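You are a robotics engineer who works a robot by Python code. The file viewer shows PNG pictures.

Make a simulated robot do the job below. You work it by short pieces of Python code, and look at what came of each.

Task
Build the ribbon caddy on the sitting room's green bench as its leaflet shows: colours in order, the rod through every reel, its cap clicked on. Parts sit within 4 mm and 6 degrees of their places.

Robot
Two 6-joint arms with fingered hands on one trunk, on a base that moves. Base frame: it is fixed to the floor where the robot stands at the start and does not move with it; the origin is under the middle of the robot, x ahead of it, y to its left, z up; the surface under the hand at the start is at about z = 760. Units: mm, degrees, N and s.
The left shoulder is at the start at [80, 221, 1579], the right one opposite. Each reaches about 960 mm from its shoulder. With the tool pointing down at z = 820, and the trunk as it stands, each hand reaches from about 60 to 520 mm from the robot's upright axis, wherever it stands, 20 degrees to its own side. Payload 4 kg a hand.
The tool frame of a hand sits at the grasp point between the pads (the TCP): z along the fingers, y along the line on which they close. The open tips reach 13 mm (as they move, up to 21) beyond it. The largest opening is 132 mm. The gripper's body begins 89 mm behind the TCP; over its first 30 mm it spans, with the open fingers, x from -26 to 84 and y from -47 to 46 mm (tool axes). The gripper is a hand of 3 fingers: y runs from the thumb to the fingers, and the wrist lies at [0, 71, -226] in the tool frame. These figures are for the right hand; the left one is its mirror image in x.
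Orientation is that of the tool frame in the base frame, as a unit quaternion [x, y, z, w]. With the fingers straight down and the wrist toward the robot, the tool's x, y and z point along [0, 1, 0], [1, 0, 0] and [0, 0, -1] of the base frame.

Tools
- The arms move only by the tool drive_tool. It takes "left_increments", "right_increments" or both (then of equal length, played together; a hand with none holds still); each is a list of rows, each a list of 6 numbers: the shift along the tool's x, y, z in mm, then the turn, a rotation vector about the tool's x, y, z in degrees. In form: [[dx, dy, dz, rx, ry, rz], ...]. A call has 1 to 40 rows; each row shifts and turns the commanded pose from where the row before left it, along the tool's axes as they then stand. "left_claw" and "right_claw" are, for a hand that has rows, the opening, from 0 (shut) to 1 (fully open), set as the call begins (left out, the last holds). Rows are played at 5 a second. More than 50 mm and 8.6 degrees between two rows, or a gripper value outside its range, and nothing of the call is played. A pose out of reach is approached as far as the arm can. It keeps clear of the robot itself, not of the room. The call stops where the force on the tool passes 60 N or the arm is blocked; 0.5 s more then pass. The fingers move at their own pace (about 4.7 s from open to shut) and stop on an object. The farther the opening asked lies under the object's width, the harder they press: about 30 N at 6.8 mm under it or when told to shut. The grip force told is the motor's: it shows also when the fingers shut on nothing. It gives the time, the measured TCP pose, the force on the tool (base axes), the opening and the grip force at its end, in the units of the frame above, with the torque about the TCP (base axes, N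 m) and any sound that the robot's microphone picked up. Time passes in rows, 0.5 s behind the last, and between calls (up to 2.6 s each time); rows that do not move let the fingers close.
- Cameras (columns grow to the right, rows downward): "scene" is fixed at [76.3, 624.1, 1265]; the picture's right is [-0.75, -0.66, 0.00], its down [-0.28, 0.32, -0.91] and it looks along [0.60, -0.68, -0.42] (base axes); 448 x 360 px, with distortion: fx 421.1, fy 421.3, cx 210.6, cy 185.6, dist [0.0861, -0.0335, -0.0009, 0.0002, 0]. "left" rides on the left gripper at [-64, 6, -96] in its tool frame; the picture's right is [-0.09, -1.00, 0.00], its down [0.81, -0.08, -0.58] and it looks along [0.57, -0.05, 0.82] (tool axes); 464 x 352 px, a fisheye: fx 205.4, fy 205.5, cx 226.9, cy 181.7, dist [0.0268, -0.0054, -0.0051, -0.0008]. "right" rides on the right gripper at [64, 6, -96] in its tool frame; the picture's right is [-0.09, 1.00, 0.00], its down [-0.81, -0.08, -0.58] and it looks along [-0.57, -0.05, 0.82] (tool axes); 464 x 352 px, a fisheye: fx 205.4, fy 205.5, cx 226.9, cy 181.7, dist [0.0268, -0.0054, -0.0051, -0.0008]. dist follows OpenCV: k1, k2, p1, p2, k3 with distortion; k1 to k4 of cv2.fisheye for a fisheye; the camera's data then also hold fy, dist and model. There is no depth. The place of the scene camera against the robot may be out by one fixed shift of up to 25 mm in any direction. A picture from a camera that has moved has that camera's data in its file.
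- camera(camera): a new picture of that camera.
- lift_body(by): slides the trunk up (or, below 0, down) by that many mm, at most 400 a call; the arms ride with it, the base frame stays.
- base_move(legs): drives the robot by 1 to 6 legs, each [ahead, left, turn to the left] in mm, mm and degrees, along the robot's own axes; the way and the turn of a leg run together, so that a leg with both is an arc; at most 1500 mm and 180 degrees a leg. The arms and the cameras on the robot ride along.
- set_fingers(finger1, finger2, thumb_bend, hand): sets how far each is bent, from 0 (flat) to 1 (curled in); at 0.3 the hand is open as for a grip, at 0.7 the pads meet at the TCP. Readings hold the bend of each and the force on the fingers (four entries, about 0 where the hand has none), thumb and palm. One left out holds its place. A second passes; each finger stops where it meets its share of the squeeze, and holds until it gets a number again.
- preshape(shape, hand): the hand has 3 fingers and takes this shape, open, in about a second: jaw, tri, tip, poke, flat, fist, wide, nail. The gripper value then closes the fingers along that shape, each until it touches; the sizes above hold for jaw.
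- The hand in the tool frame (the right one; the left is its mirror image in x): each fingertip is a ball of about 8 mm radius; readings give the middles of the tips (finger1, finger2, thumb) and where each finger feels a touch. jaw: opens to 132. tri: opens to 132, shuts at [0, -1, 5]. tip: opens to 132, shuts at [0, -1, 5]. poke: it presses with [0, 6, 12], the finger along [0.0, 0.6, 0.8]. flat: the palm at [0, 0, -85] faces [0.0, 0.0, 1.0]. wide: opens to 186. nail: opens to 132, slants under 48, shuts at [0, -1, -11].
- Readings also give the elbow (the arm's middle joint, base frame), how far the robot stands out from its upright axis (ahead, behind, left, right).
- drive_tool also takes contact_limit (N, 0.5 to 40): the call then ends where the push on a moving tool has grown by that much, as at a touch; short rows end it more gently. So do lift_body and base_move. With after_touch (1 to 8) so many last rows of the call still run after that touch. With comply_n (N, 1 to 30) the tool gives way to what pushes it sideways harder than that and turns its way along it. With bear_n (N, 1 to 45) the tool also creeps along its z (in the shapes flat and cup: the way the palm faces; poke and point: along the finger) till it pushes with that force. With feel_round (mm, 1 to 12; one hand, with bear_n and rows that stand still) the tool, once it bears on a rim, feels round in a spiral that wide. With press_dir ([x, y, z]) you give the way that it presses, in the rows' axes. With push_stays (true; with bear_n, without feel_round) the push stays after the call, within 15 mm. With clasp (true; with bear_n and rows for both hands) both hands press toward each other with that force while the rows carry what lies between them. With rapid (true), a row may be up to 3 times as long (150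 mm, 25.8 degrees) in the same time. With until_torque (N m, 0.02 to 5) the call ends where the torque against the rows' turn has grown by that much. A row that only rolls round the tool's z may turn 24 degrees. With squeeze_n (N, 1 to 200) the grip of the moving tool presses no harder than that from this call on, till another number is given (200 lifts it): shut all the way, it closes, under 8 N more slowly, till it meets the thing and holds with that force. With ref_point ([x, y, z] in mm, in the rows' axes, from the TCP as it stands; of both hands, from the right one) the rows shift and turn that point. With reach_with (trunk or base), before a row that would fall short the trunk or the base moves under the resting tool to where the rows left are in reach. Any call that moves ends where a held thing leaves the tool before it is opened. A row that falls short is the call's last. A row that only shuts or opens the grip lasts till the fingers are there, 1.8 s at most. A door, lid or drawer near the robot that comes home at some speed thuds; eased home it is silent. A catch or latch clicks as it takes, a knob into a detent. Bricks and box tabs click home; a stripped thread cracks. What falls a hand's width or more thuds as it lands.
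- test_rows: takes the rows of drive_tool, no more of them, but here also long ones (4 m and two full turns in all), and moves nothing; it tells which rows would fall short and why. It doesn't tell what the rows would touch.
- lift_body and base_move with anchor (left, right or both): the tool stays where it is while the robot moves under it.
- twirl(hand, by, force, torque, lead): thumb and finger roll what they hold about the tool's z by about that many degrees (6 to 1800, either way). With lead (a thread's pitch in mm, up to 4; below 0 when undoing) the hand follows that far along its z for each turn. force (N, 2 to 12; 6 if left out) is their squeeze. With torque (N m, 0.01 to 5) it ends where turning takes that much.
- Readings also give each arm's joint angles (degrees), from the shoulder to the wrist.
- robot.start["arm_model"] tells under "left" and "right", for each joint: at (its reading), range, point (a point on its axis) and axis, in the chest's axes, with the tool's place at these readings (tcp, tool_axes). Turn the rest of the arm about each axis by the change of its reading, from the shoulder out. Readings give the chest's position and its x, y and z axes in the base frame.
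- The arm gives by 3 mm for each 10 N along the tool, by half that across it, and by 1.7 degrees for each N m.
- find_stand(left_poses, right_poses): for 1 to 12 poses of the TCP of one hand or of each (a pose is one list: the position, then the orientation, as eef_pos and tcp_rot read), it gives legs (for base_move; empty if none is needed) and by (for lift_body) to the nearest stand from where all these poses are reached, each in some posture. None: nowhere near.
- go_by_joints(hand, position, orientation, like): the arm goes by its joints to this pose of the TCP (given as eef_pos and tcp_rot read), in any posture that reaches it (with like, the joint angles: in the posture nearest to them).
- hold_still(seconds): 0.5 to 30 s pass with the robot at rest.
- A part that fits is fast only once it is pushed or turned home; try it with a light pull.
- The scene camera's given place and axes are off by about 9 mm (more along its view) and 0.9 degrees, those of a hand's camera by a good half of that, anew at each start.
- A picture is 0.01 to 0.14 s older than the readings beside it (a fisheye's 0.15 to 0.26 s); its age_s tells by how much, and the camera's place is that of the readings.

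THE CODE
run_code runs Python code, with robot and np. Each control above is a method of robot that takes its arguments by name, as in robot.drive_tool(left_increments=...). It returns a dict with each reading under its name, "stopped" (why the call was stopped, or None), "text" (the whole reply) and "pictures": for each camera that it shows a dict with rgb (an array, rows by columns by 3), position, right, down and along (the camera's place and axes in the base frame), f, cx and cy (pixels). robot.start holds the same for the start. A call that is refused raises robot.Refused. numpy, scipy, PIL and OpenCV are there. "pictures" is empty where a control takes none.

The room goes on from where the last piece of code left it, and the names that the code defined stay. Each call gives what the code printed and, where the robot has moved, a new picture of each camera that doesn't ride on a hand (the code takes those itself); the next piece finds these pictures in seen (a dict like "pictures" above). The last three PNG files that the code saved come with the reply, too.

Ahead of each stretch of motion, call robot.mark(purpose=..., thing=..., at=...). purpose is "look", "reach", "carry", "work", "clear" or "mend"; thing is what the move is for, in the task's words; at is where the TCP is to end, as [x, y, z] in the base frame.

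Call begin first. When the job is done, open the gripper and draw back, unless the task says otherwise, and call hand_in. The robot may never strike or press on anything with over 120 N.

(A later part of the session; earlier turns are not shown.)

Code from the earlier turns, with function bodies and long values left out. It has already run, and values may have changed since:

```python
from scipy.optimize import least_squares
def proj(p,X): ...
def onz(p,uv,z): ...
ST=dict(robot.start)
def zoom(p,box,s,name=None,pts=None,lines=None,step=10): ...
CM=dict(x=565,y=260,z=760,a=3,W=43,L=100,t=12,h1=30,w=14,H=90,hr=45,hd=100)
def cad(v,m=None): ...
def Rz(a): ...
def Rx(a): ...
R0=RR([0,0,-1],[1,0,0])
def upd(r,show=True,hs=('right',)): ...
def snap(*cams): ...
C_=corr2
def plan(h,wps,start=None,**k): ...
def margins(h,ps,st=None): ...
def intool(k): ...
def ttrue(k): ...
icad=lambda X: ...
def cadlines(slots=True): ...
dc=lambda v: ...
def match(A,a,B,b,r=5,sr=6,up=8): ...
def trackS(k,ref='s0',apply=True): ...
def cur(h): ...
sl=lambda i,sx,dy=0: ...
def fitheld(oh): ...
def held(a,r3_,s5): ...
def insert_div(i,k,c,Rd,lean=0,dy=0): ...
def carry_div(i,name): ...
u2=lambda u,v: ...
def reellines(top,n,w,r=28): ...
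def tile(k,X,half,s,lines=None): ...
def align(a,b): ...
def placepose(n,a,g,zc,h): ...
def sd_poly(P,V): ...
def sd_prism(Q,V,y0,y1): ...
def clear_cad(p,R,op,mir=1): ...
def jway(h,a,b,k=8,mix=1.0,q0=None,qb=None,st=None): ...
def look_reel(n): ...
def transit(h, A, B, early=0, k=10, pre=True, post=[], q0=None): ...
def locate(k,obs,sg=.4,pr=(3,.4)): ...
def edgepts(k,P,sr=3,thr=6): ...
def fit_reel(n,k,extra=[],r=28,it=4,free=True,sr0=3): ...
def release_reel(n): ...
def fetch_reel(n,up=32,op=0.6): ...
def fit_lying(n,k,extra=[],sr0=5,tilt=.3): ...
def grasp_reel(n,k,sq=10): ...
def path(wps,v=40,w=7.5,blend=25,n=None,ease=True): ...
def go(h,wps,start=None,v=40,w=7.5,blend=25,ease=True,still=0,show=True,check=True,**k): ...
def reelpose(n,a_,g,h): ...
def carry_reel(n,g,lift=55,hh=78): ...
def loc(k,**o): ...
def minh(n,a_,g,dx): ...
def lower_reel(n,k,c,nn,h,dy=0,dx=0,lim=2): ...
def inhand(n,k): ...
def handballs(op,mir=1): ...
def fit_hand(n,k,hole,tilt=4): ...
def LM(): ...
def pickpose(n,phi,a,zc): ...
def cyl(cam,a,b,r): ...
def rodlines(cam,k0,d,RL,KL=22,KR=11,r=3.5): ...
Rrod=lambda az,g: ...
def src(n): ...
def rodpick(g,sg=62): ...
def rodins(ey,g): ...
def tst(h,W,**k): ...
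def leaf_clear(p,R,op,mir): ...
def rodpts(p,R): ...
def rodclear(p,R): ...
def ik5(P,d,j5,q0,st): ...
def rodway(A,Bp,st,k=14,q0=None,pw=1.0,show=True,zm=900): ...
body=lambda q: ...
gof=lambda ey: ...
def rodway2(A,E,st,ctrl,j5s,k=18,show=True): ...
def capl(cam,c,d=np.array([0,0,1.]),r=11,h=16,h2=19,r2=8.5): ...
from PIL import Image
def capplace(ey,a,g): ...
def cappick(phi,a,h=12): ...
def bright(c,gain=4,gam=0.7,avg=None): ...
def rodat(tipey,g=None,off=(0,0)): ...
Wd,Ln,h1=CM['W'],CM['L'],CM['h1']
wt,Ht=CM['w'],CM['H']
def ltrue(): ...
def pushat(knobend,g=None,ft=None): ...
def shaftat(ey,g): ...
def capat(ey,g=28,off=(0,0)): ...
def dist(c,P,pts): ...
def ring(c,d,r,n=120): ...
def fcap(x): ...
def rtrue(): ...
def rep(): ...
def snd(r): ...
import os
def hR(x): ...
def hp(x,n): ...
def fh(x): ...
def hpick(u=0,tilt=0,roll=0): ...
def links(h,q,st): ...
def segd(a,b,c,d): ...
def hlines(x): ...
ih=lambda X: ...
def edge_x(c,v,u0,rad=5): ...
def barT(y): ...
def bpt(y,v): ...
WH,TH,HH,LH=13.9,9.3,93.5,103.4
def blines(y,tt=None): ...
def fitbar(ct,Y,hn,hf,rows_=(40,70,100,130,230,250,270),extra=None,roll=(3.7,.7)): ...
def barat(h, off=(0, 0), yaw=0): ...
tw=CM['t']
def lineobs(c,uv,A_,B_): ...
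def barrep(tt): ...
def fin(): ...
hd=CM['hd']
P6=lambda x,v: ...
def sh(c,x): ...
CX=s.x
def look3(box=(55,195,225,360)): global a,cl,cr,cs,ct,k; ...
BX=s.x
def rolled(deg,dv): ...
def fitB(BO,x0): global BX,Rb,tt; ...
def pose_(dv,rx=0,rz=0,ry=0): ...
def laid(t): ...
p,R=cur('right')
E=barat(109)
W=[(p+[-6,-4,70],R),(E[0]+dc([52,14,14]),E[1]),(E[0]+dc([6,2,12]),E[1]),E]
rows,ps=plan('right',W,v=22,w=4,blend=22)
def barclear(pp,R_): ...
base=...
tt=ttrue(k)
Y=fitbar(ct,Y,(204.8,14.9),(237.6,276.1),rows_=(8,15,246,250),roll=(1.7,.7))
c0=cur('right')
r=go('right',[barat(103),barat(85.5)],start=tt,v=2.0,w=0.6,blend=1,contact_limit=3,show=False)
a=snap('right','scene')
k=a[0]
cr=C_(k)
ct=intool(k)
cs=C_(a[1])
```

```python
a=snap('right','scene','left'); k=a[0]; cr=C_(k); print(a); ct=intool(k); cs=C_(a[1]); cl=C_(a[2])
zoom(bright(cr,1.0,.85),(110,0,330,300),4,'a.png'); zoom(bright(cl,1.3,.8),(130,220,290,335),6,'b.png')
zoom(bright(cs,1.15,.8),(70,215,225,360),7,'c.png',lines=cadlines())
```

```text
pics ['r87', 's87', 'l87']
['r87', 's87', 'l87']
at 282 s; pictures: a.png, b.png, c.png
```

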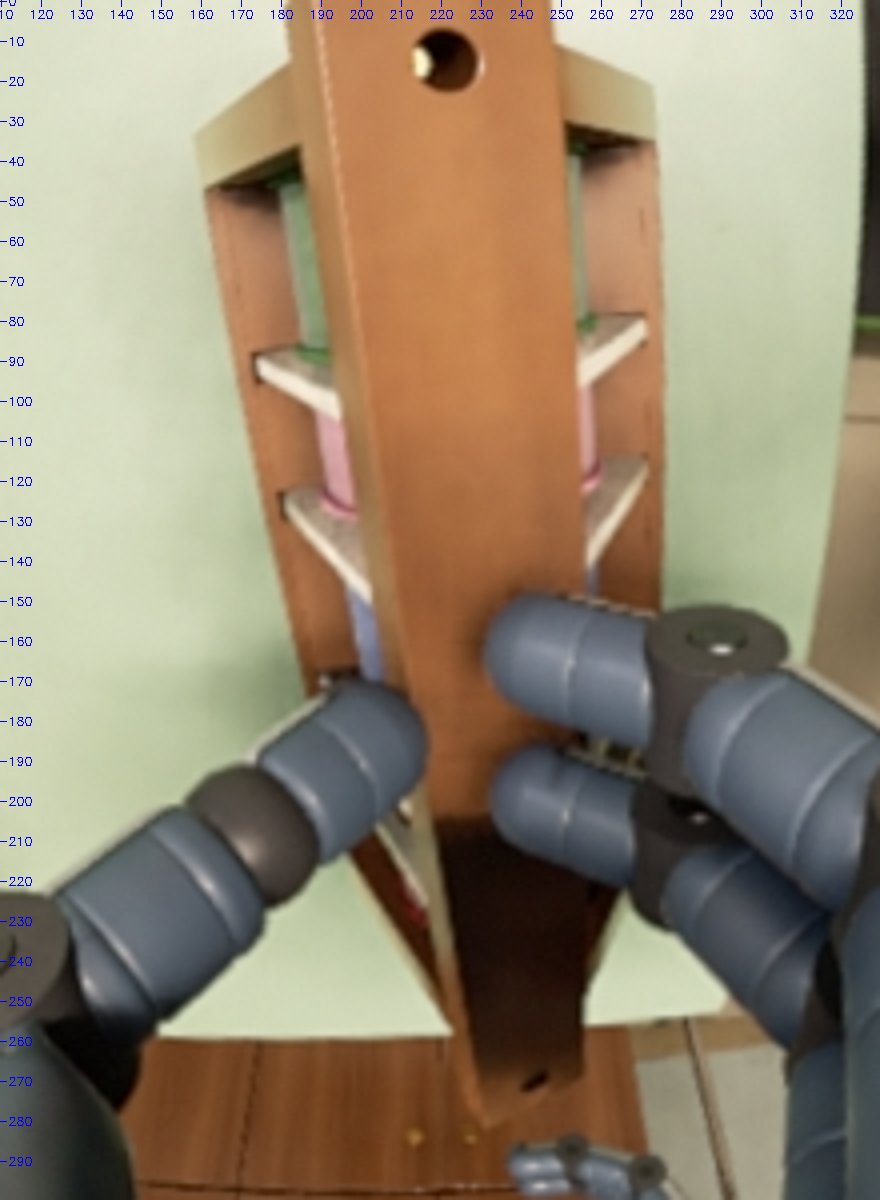

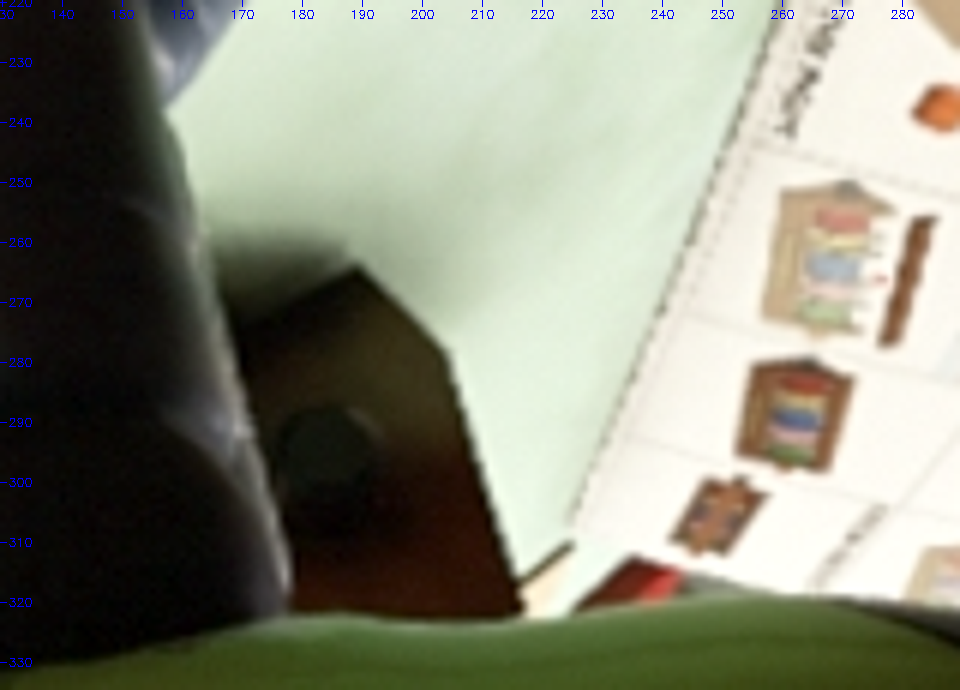

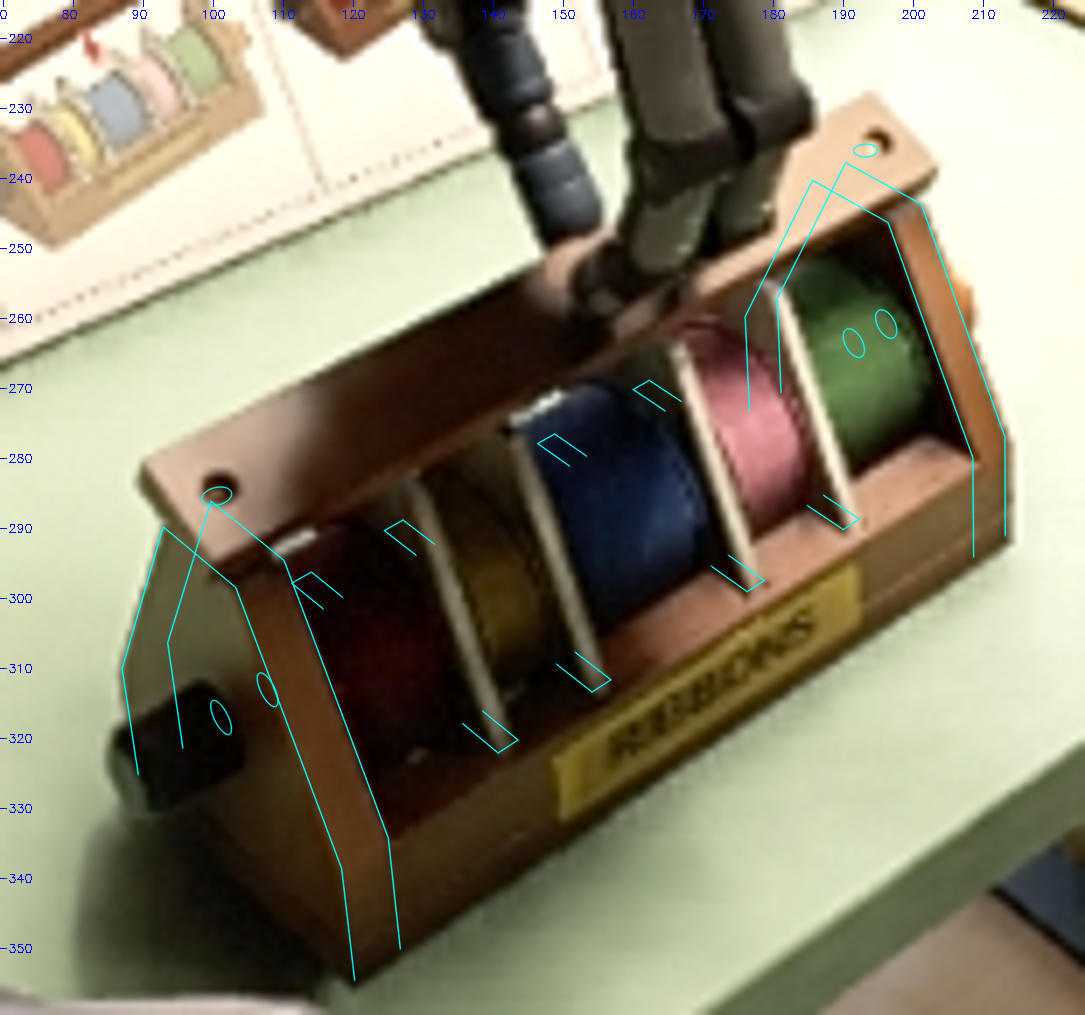

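```python
p,R=cur('right')
robot.mark(purpose='clear',thing='handle',at=p.tolist())
r=upd(robot.drive_tool(right_increments=[[0]*6]*2,right_claw=0.18),False); fin(); print(snd(r))
a=snap('right','scene'); k=a[0]; cr=C_(k); print(a); ct=intool(k); cs=C_(a[1])
zoom(bright(cr,1.0,.85),(110,0,330,300),4,'a.png')
zoom(bright(cs,1.15,.8,'scene'),(75,215,215,325),8,'c.png')
```

```text
[0.63, 0.63, 0.62] [[11.9, 20.0, 5.7], [-12.2, 19.3, 5.7], [-0.3, -21.8, 4.5]] [0.0, 0.0, 0.0, 0.0, 0.1, 0.1] F [-0.3, -0.4, 0.9] TCP [ -1.66 -12.51 114.06]
[]
pics ['r88', 's88']
['r88', 's88']
at 283 s; pictures: scene, a.png, c.png
```

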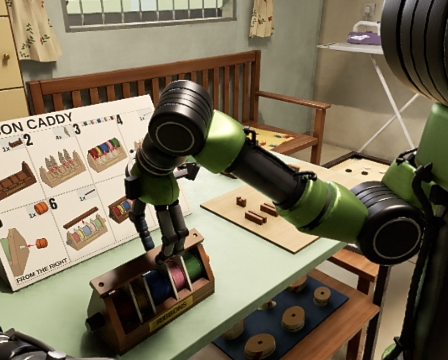

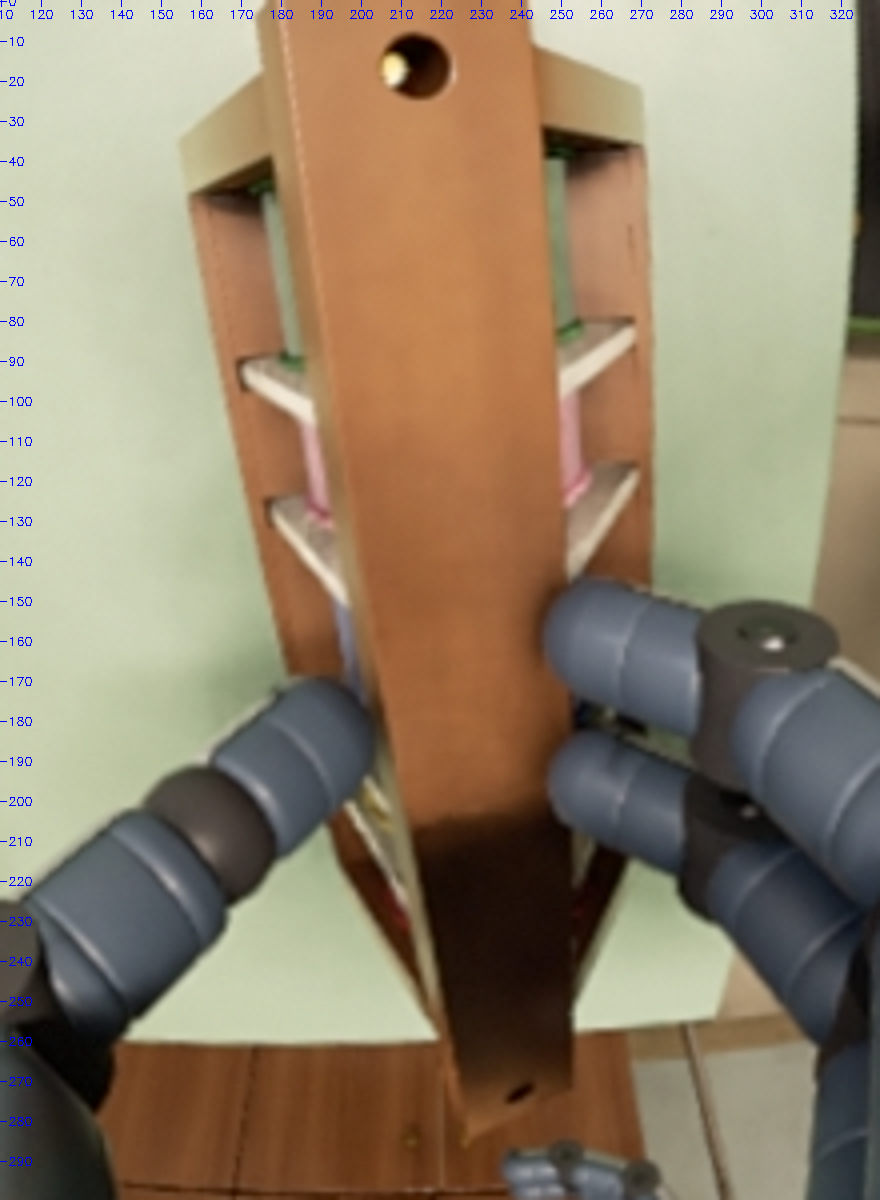

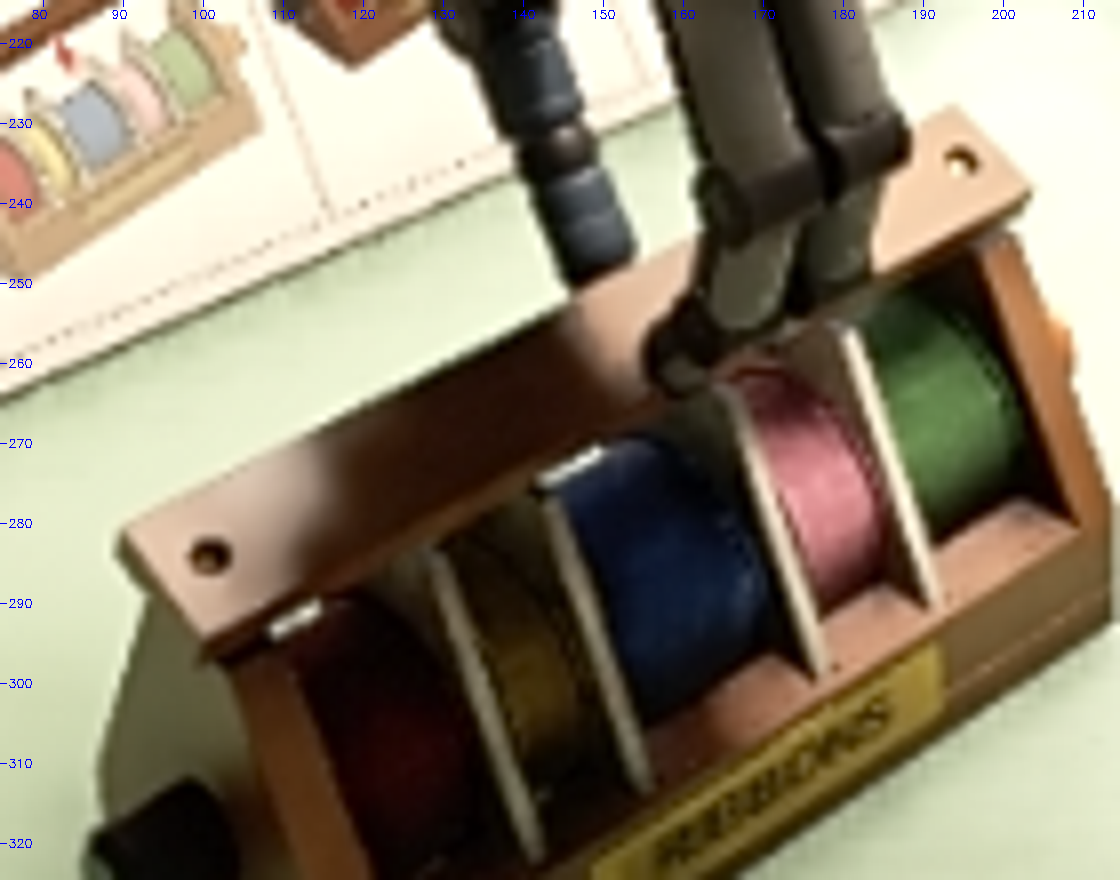

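```python
obs=[((214.4,277.4),[-Wd,-Ln,h1]),((213.9,292.1),[-Wd,-Ln,0]),((120.7,355),[-Wd,Ln,0]),((197.3,246.9),[-wt,-Ln+tw,Ht])]
s=least_squares(lambda x:np.concatenate([np.ravel(proj(cs,P6(np.r_[x[0],x[1],CX[2],x[2],0,0],v)))-uv for uv,v in obs]),[549,261,-2]); print(s.x,s.fun.round(1)); CM['x'],CM['y'],CM['a']=s.x
base=[((208.3,16.8),cad([0,-93.5,hd])),((154.3,35.3),cad([Wd,-Ln,h1])),((157,48.7),cad([Wd,-Ln+tw,h1])),((270,21.5),cad([-Wd,-Ln,h1])),((270.7,36),cad([-Wd,-Ln+tw,h1]))]
for it in range(3):
    c=C_(k); ex=[lineobs(c,u,cad([Wd,Ln-tw,h1]),cad([wt,Ln-tw,Ht])) for u in ((197,219),(210,241))]+[lineobs(c,u,cad([-Wd,Ln-tw,h1]),cad([-wt,Ln-tw,Ht])) for u in ((266,214),(254.5,242))]
    locate(k,base+ex)
tt=ttrue(k); c0=cur('right'); OFFR=(c0[1].T@(tt[0]-c0[0]),c0[1].T@tt[1]); cr=C_(k); CX[6:9]=0
fitB([(cr,(214.2,16.4),[-HH,0,0]),(cr,(239.7,273),[HH,0,0]),(cr,(227.3,283.7),[LH,-WH,0]),(cr,(253,272),[LH,WH,0]),(cs,(100.9,284.3),[HH,0,0]),(cs,(194.6,234.8),[-HH,0,0]),(cs,(89.8,280.5),[LH,-WH,0]),(cs,(100.5,294.5),[LH,WH,0]),(cs,(203.7,238.3),[-LH,WH,0]),(cs,(194.3,227.5),[-LH,-WH,0])],[545,260,862,88,0,-22])
print([icad(P6(BX,[0,v,w])).round(1) for v,w in ((-WH,0),(-9,0),(0,0),(WH,0),(WH,-TH),(0,-TH))]); print(icad(tt[0]),tt[1])
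```

```text
[545.6  260.02  -2.7 ] [-0.3  0.2  0.3 -0.4 -0.1  0.2  0.2 -0.1]
adj [-1.23 -0.87  0.43 -0.11  0.71  0.33] res [-0.1  1.   0.6 -1.2  0.1 -0.6 -0.5  0.  -0.3 -0.2 -0.4  0.1  0.6 -0.5  0.7  0.9 -0.1  0.6]
adj [-1.15 -0.92  0.52 -0.11  0.72  0.26] res [-0.1  0.9  0.6 -1.3  0.1 -0.7 -0.4  0.  -0.2 -0.2 -0.5  0.3  0.4 -0.4  0.8  0.4 -0.1  0.3]
adj [-1.09 -0.92  0.57 -0.11  0.73  0.22] res [-0.1  0.9  0.6 -1.3  0.1 -0.8 -0.3  0.1 -0.2 -0.2 -0.6  0.3  0.4 -0.2  0.7  0.5 -0.1  0.1]
[542.79 260.79 865.81  87.44   0.01 -22.15] [-0.   0.2  0.2  0.1 -0.7  0.2  0.2 -0.4  0.5 -0.1  0.4  0.   0.4  0.   0.2 -0.   0.5 -0.3 -0.3  0. ]
-103.4 [539.91 157.41 861.52] [  -0.86 -102.76  100.76]
0 [544.54 260.71 861.5 ] [ -1.09   0.64 100.74]
103.4 [549.16 364.   861.48] [ -1.33 104.04 100.71]
lowest [563.78 363.35 862.41]
[[ 0.04 -0.93 -0.38]
 [ 1.    0.04  0.02]
 [-0.   -0.38  0.93]]
[array([-19.7, -24.9, 107.3]), array([-19.3,  -0.8, 107.8]), array([ 22. , -12.1, 107.3])] 
in bar [array([-25.5,  14.8,   8.5]), array([-1.4, 14.2,  8.7]), array([-12.8, -23.8,  -7.3])]
[[-1.   -0.   -0.02]
 [-0.01  0.91  0.41]
 [ 0.02  0.41 -0.91]]
[array([ 10. ,   0.7, 110.3]), array([  5.5,   0.7, 108.4]), array([ -2.8,   0.6, 105. ]), array([-15.7,   0.6,  99.8]), array([-12.2,   0.6,  91.2]), array([ 0.7,  0.6, 96.4])]
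[  0.36 -12.8  112.54] [[-0.03 -1.   -0.03]
 [-1.    0.03  0.02]
 [-0.02  0.04 -1.  ]]
at 283 s; pictures: none, as the robot has not moved
```

```python
RP=Rz(CM['a']+180)@R0@Rx(-1.5)
robot.mark(purpose='mend',thing='handle',at=cad([0,-6,115]).tolist())
go('right',[(cad([0.5,-10,124]),RP),(cad([-4,-6,128.5]),RP)],start=tt,v=7,w=2,blend=3,show=False); fin()
r=upd(robot.drive_tool(right_increments=[[0]*6],right_claw=0.0,squeeze_n=200),False); fin()
a=snap('right','scene'); k=a[0]; cr=C_(k); print(a); ct=intool(k); cs=C_(a[1])
zoom(bright(cr,1.0,.85),(110,0,330,300),4,'a.png')
zoom(bright(cs,1.15,.8),(75,205,215,325),8,'c.png')
```

```text
move err [ 0.01 -0.65 -0.05] cum [ 0.01 -0.65 -0.05] 
[0.63, 0.63, 0.62] [[11.9, 20.0, 5.7], [-12.2, 19.3, 5.7], [-0.2, -21.0, 4.1]] [0.0, 0.1, 0.1, 0.1, 0.0, 0.0] F [-0.4, -0.4, 0.3] TCP [ -3.96  -6.66 128.46]
[0.73, 0.73, 0.75] [[11.1, 0.5, 2.3], [-12.3, 0.4, 3.3], [-0.2, 0.2, 0.1]] [0.0, 0.0, 0.1, 0.0, 0.0, 0.0] F [0.2, -0.1, 0.4] TCP [ -4.04  -6.46 128.61]
pics ['r89', 's89']
['r89', 's89']
at 286 s; pictures: scene, a.png, c.png
```

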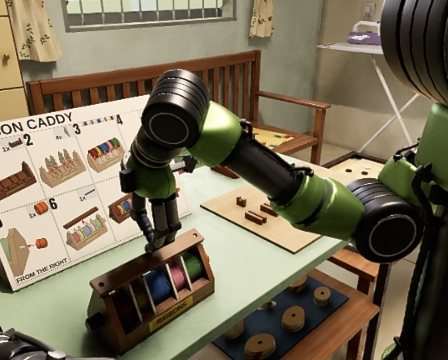

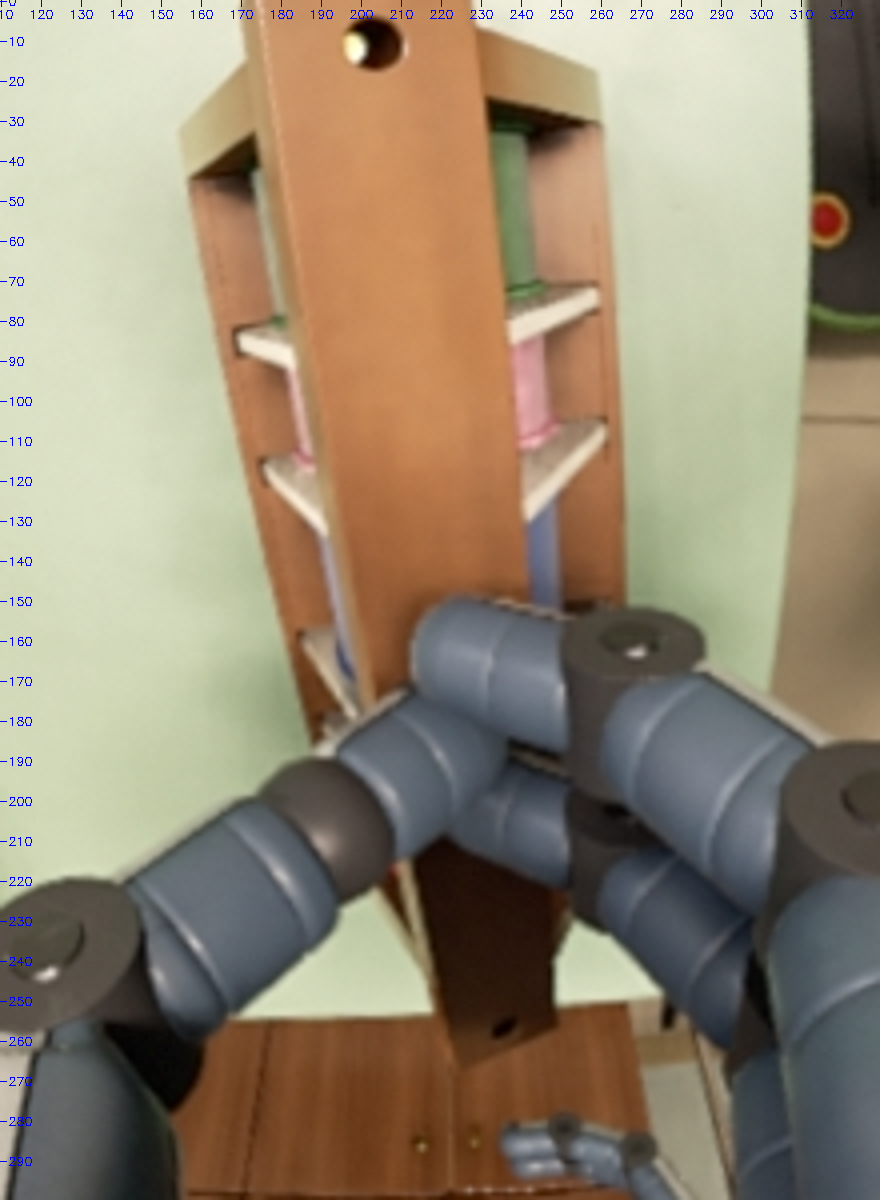

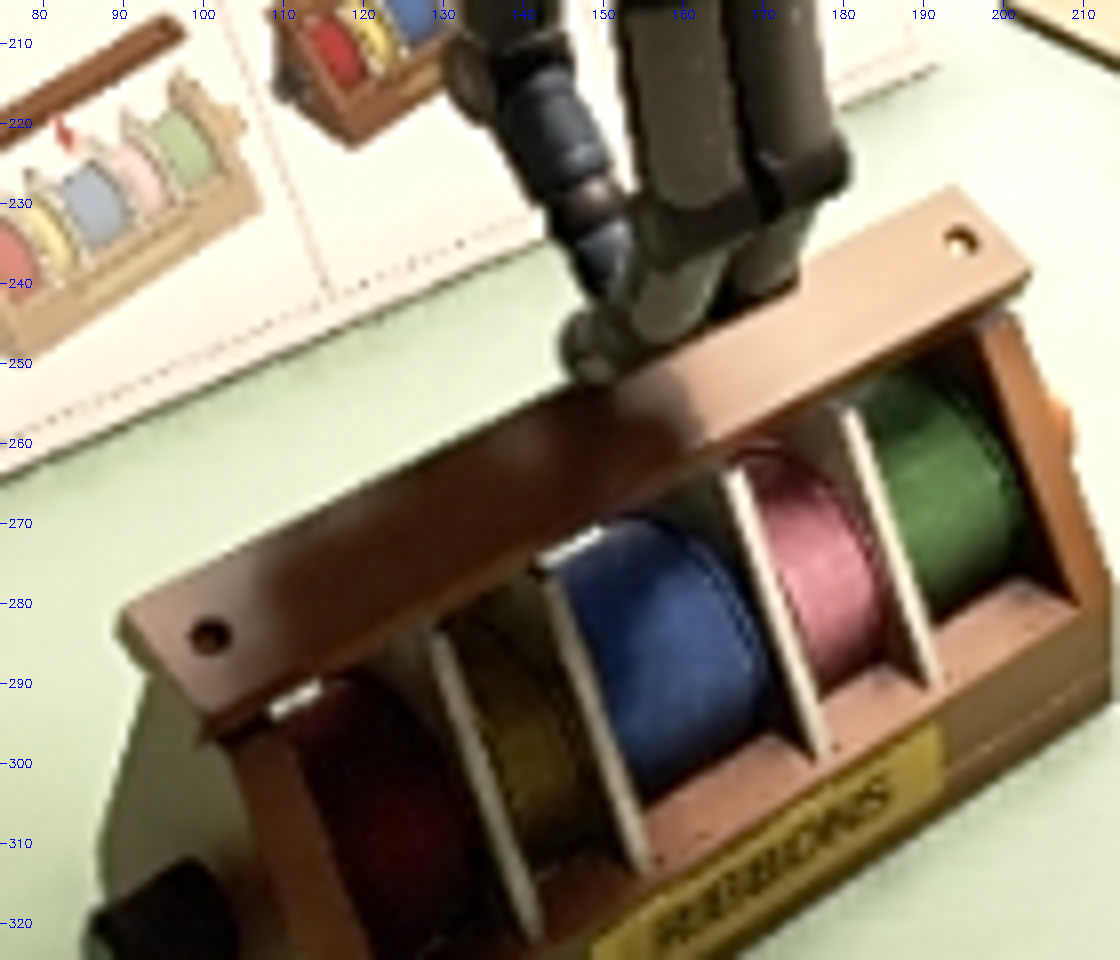

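```python
go('right',[(cad([5.5,-3,126.5]),RP),(cad([6,-3,122.5]),RP),(cad([10,-3,116.8]),RP)],start=rtrue(),v=2.2,w=2,blend=1.5,contact_limit=4,show=False); fin(); print(ST['stopped'],ST['right_touch'])
a=snap('right','scene'); k=a[0]; cr=C_(k); print(a); ct=intool(k); cs=C_(a[1])
zoom(bright(cr,1.0,.85),(110,0,330,300),4,'a.png')
zoom(bright(cs,1.15,.8),(75,205,215,325),8,'c.png')
```

```text
move err [ 0.71 -1.4  -0.11] cum [ 0.72 -2.05 -0.15] 
[0.73, 0.73, 0.8] [[12.5, 0.9, 2.1], [-11.6, 1.5, 3.5], [0.3, 0.7, -2.0]] [0.1, 0.0, 0.0, 0.0, 0.0, 0.0] F [-1.2, 0.2, -0.7] TCP [ 10.78  -4.37 116.69]
None [[16.1, 12.0, 12.8], None, [0.1, -8.1, 6.2]]
pics ['r90', 's90']
['r90', 's90']
at 289 s; pictures: scene, a.png, c.png
```

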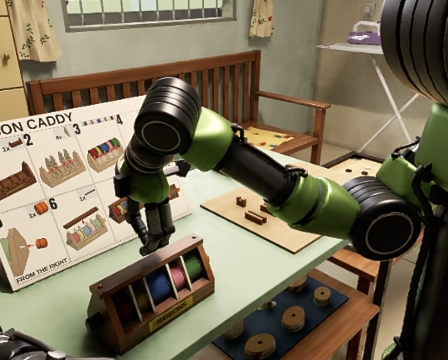

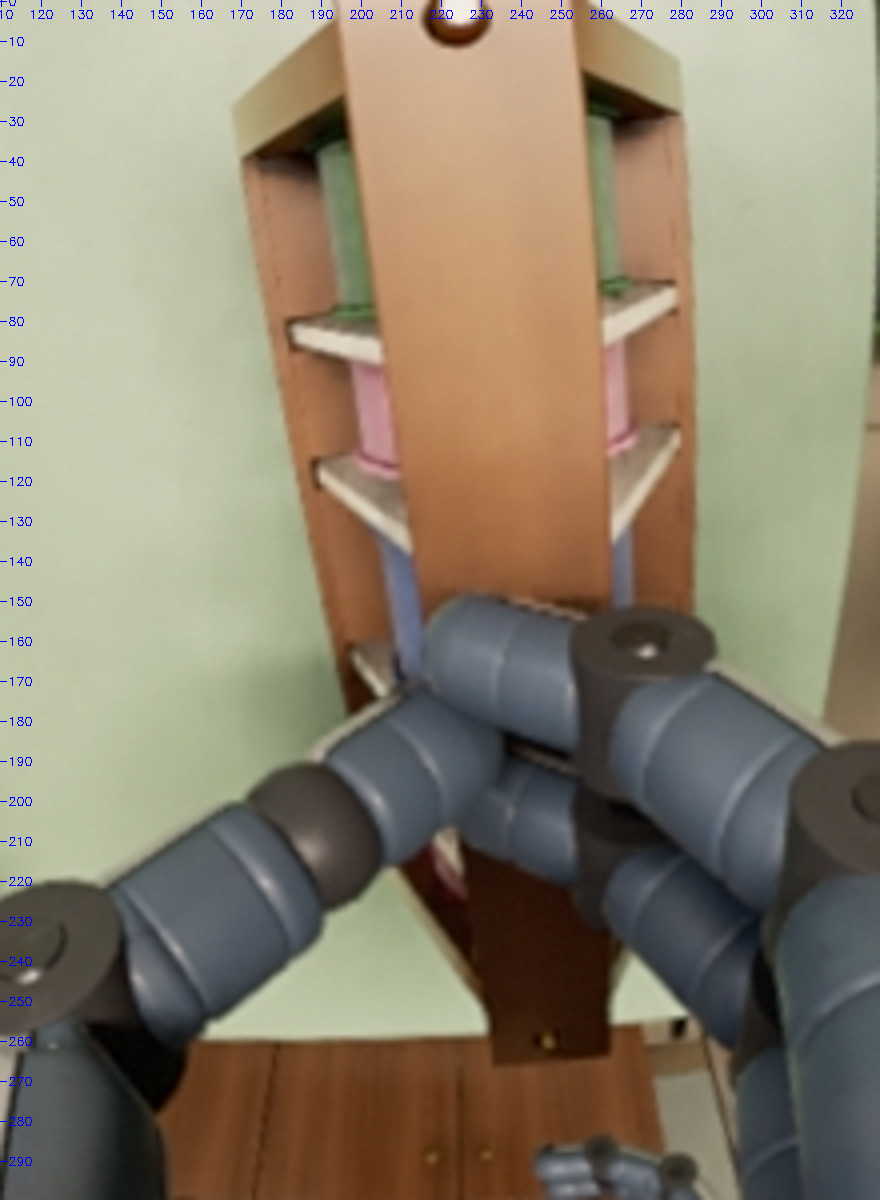

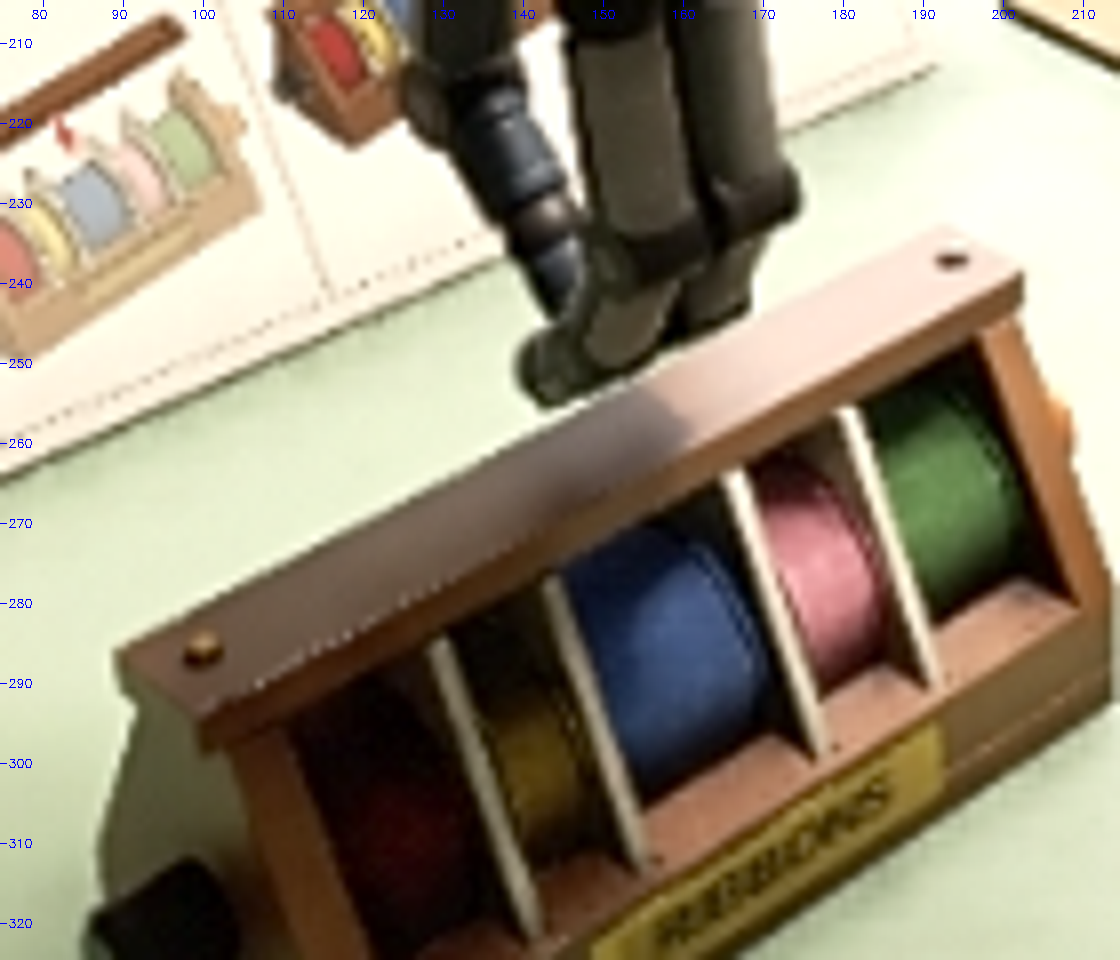

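```python
def barheight(cs,uL,uR):
    for n,u,ey in (('L',uL,93.5),('R',uR,-93.5)):
        zs=np.linspace(90,108,181); e=[np.linalg.norm(np.ravel(proj(cs,cad([0,ey,z])))-u) for z in zs]; print(n,'top at',zs[int(np.argmin(e))].round(1),round(min(e),2))
barheight(cs,(99.9,286.2),(193.5,237.1)); S_before=a[1]
RR1=Rz(CM['a'])@Rx(4)@Rz(180)@R0@Rx(-1.5); print((RR1@[12,0,0])[2],(RR1@[12,0,0])[1])
tg=cad([0.8,-72,115.5])
robot.mark(purpose='work',thing='handle',at=cad([0.8,-72,110]).tolist())
go('right',[(cad([3,-55,118]),RR1),(tg,RR1)],start=rtrue(),v=14,w=2,blend=8,show=False); fin()
r=upd(robot.drive_tool(right_increments=[[0]*6]*7,bear_n=22,press_dir=(RR1.T@[0,0,-1]).tolist()),False); fin(); print(snd(r),ST['right_mean force'],ST['right_touch'])
a=snap('right','scene'); k=a[0]; cr=C_(k); print(a); ct=intool(k); cs=C_(a[1])
zoom(bright(cr,1.0,.85),(110,40,340,320),4,'a.png')
zoom(bright(cs,1.15,.8),(75,205,215,325),8,'c.png')
```

```text
L top at 99.7 1.17
R top at 99.0 0.79
-0.8370776849295033 -11.957523319719618
move err [-1.12  1.31 -1.1 ] cum [-0.41 -0.74 -1.26] 
[0.71, 0.71, 0.77] [[12.3, 5.9, 4.9], [-12.2, 5.2, 4.8], [0.2, -6.1, 1.4]] [0.0, 0.1, 0.0, 0.1, 0.0, 0.0] F [0.1, -0.4, -0.2] TCP [ -0.38 -70.68 114.38]
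[0.73, 0.73, 0.67] [[11.7, 1.7, 2.3], [-12.1, 3.5, 2.8], [0.5, -7.4, -0.3]] [15.4, 9.0, 0.0, 0.0, 0.0, 0.1] F [-3.6, 0.1, 23.3] TCP [ -0.12 -69.68 108.07]
[] [-2.25, -0.18, 16.22] [[15.8, -1.0, 10.0], [-6.3, 0.4, 11.3], None]
pics ['r91', 's91']
['r91', 's91']
at 293 s; pictures: scene, a.png, c.png
```

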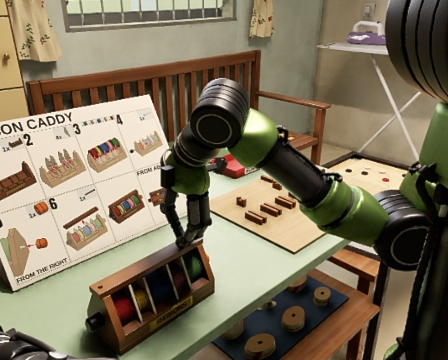

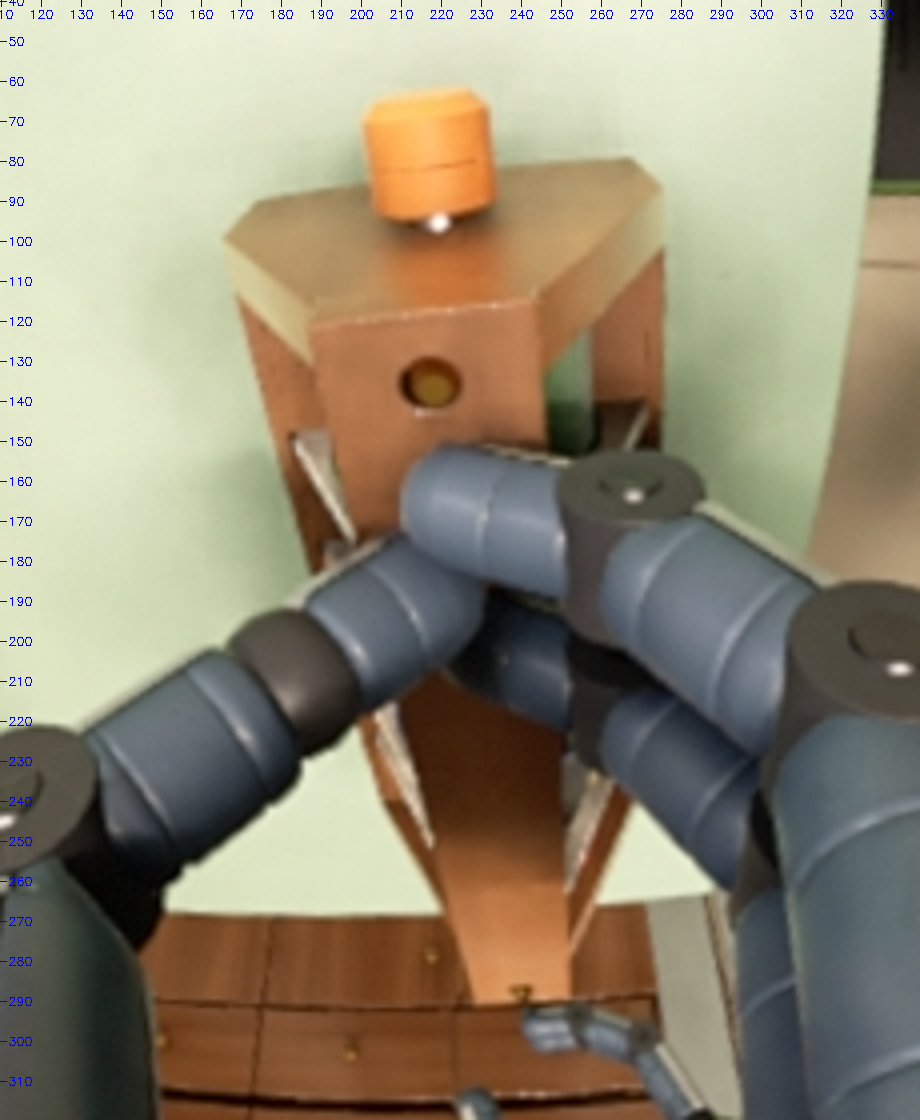

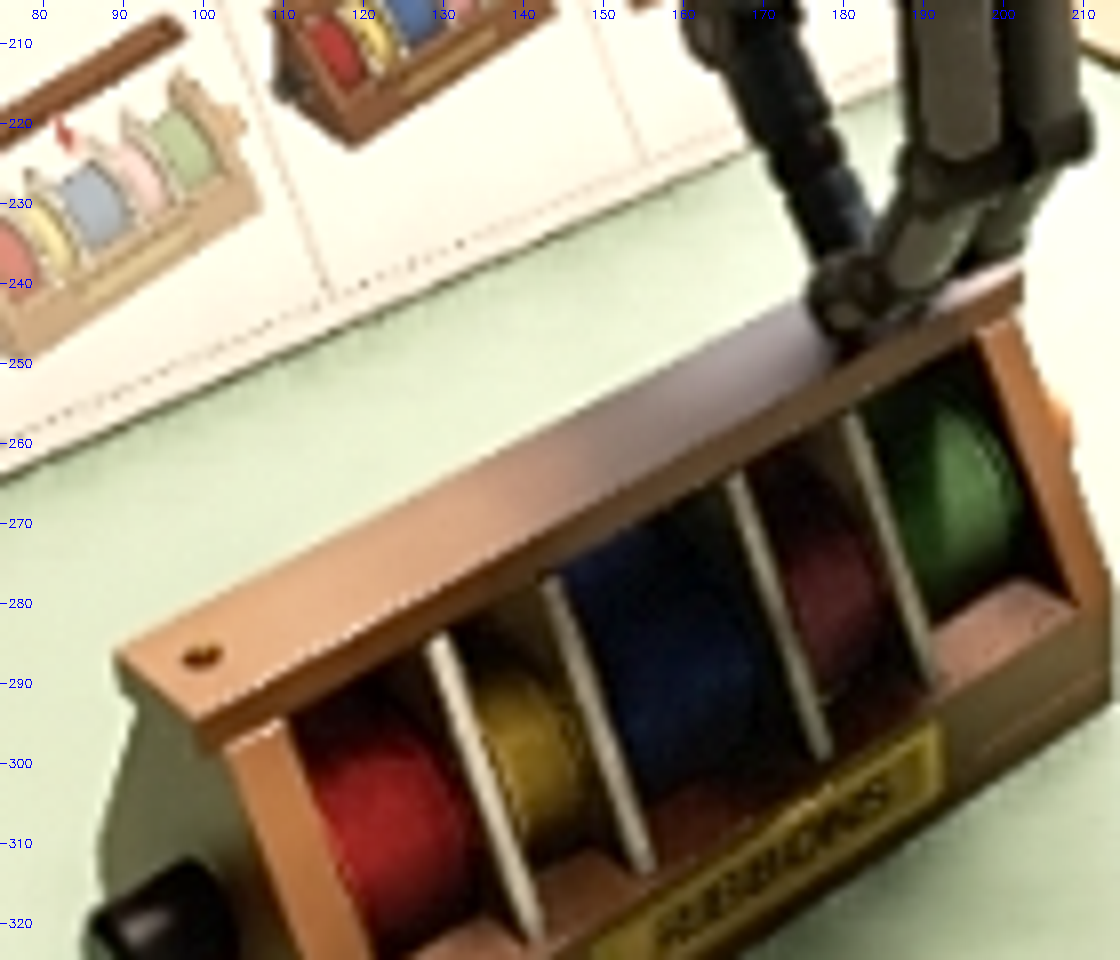

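```python
def barw(h,dx=0,dy=0):
    c=[[-WH,-LH],[WH,-LH],[WH,LH],[-WH,LH],[-WH,-LH]]
    return [np.vstack([np.linspace(cad([c[i][0]+dx,c[i][1]+dy,z]),cad([c[i+1][0]+dx,c[i+1][1]+dy,z]),25) for i in range(4)]) for z in (h,h+TH)]
def zimg(c,box,s,**kw):
    zoom(c,box,s,'t.png',**kw); im=np.array(Image.open('t.png').convert('RGB')); os.remove('t.png'); return im
cb=bright(cs,1.1,.8,'scene'); c90=bright(C_('s90'),1.1,.8); c88=bright(C_('s88'),1.1,.8)
b1=(86,278,118,308); b2=(182,228,214,258)
Image.fromarray(np.vstack([np.hstack([zimg(cb,b1,14),zimg(cb,b1,14,lines=barw(87.5)+cadlines()[:4]),zimg(c88,b1,14,lines=cadlines())]),np.hstack([zimg(cb,b2,14),zimg(c90,b2,14),zimg(c90,b2,14,lines=barw(87.5)+cadlines())])])).save('a.png')
zoom(bright(cr,1.0,.9,'right'),(160,55,285,160),9,'b.png')
```

```text
at 293 s; pictures: a.png, b.png
```

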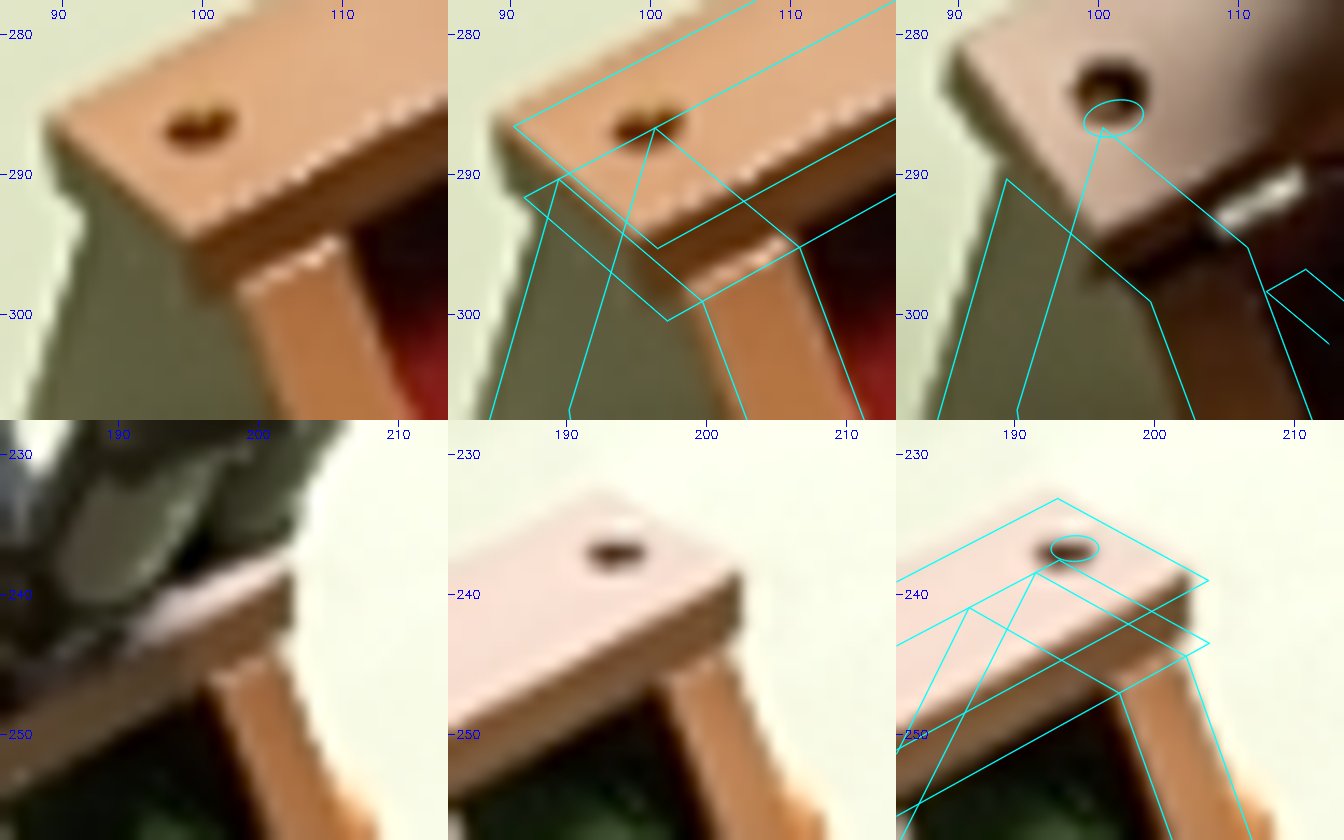

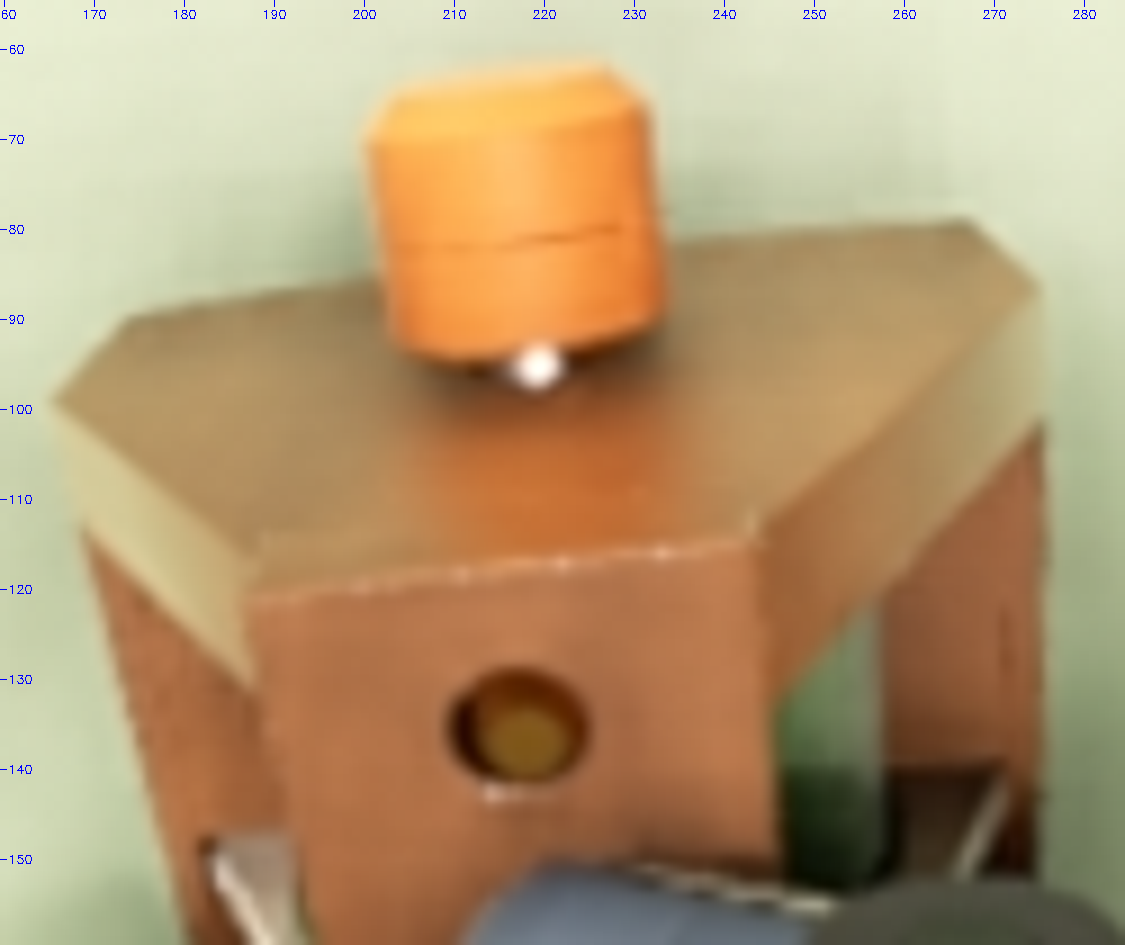

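```python
CM['x']+=1.3; CM['y']+=0.3
locate(k,[((165.3,99),cad([Wd,-Ln,h1])),((275.5,86.5),cad([-Wd,-Ln,h1])),((174,89.5),cad([Wd,-Ln,0])),((267,78.7),cad([-Wd,-Ln,0])),((168.3,113),cad([Wd,-Ln+tw,h1])),((275.8,101.3),cad([-Wd,-Ln+tw,h1])),((218,136.5),cad([0,-93.5,hd])),((240,286.8),cad([0,93.5,hd]))])
cr=C_(k)
def fc(x):
    d=dc([x[3],1,x[4]]); d=d/np.linalg.norm(d); m=cad([x[0],x[1],x[2]])
    return np.r_[np.array(dist(cr,ring2(m,d,11),[(202.7,89.5),(233.7,87),(207,93.5),(212,94.3),(226,92.3),(231,90.5)])+dist(cr,ring2(m-16.4*d,d,11),[(200.2,70.2),(231.8,66.5)])+dist(cr,ring2(m-19.5*d,d,7.8),[(204,64.6),(215,62.3),(226.5,62)]))/.4,x[0]/1,(x[2]-43.6)/1,x[4]/.03]
def ring2(c,d,r,n=240):
    a_=np.cross(d,[0,0,1.]); a_/=np.linalg.norm(a_); b_=np.cross(d,a_); t=np.linspace(0,2*np.pi,n,endpoint=False)[:,None]; return c+r*(np.cos(t)*a_+np.sin(t)*b_)
s=least_squares(fc,[0,-102,43.6,0,0],x_scale=[1,1,1,.05,.05]); print(s.x.round(3),s.fun.round(1),'gap',-Ln-s.x[1])
for z in (96.8,98,99.5): print(z,[icad(onz(cr,u,CM['z']+z)).round(1) for u in ((216.8,135.4),(186.3,121.3),(243.3,114.5))])
zoom(cr,(160,55,285,160),9,'b.png',lines=cadlines()[:]+capl(cr,cad(s.x[:3]),-dc([s.x[3],1,s.x[4]]),h=16.4,h2=19.5,r2=7.8)+barw(87.5))
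```

```text
adj [-0.87 -0.8  -0.12 -0.33  0.09 -0.09] res [ 0.2 -0.1 -0.7  0.1 -0.1 -0.   0.3  0.3  0.4 -1.  -0.8 -0.8  0.   0.3  0.2  0.8]
[   0.15 -103.35   43.13    0.02   -0.02] [ 2.4  2.  -0.4  0.8 -0.1 -0.5  0.8  0.8  0.1 -2.  -0.2  0.2 -0.5 -0.7] gap 4.050920687987201
96.8 [array([  0.8, -92.9,  96.8]), array([  14.5, -102.5,   96.8]), array([ -13.2, -102.7,   96.8])]
98 [array([  0.7, -93.5,  98. ]), array([  14.3, -103. ,   98. ]), array([ -13.2, -103.1,   98. ])]
99.5 [array([  0.5, -94.2,  99.5]), array([  13.9, -103.5,   99.5]), array([ -13.1, -103.7,   99.5])]
at 293 s; pictures: b.png
```

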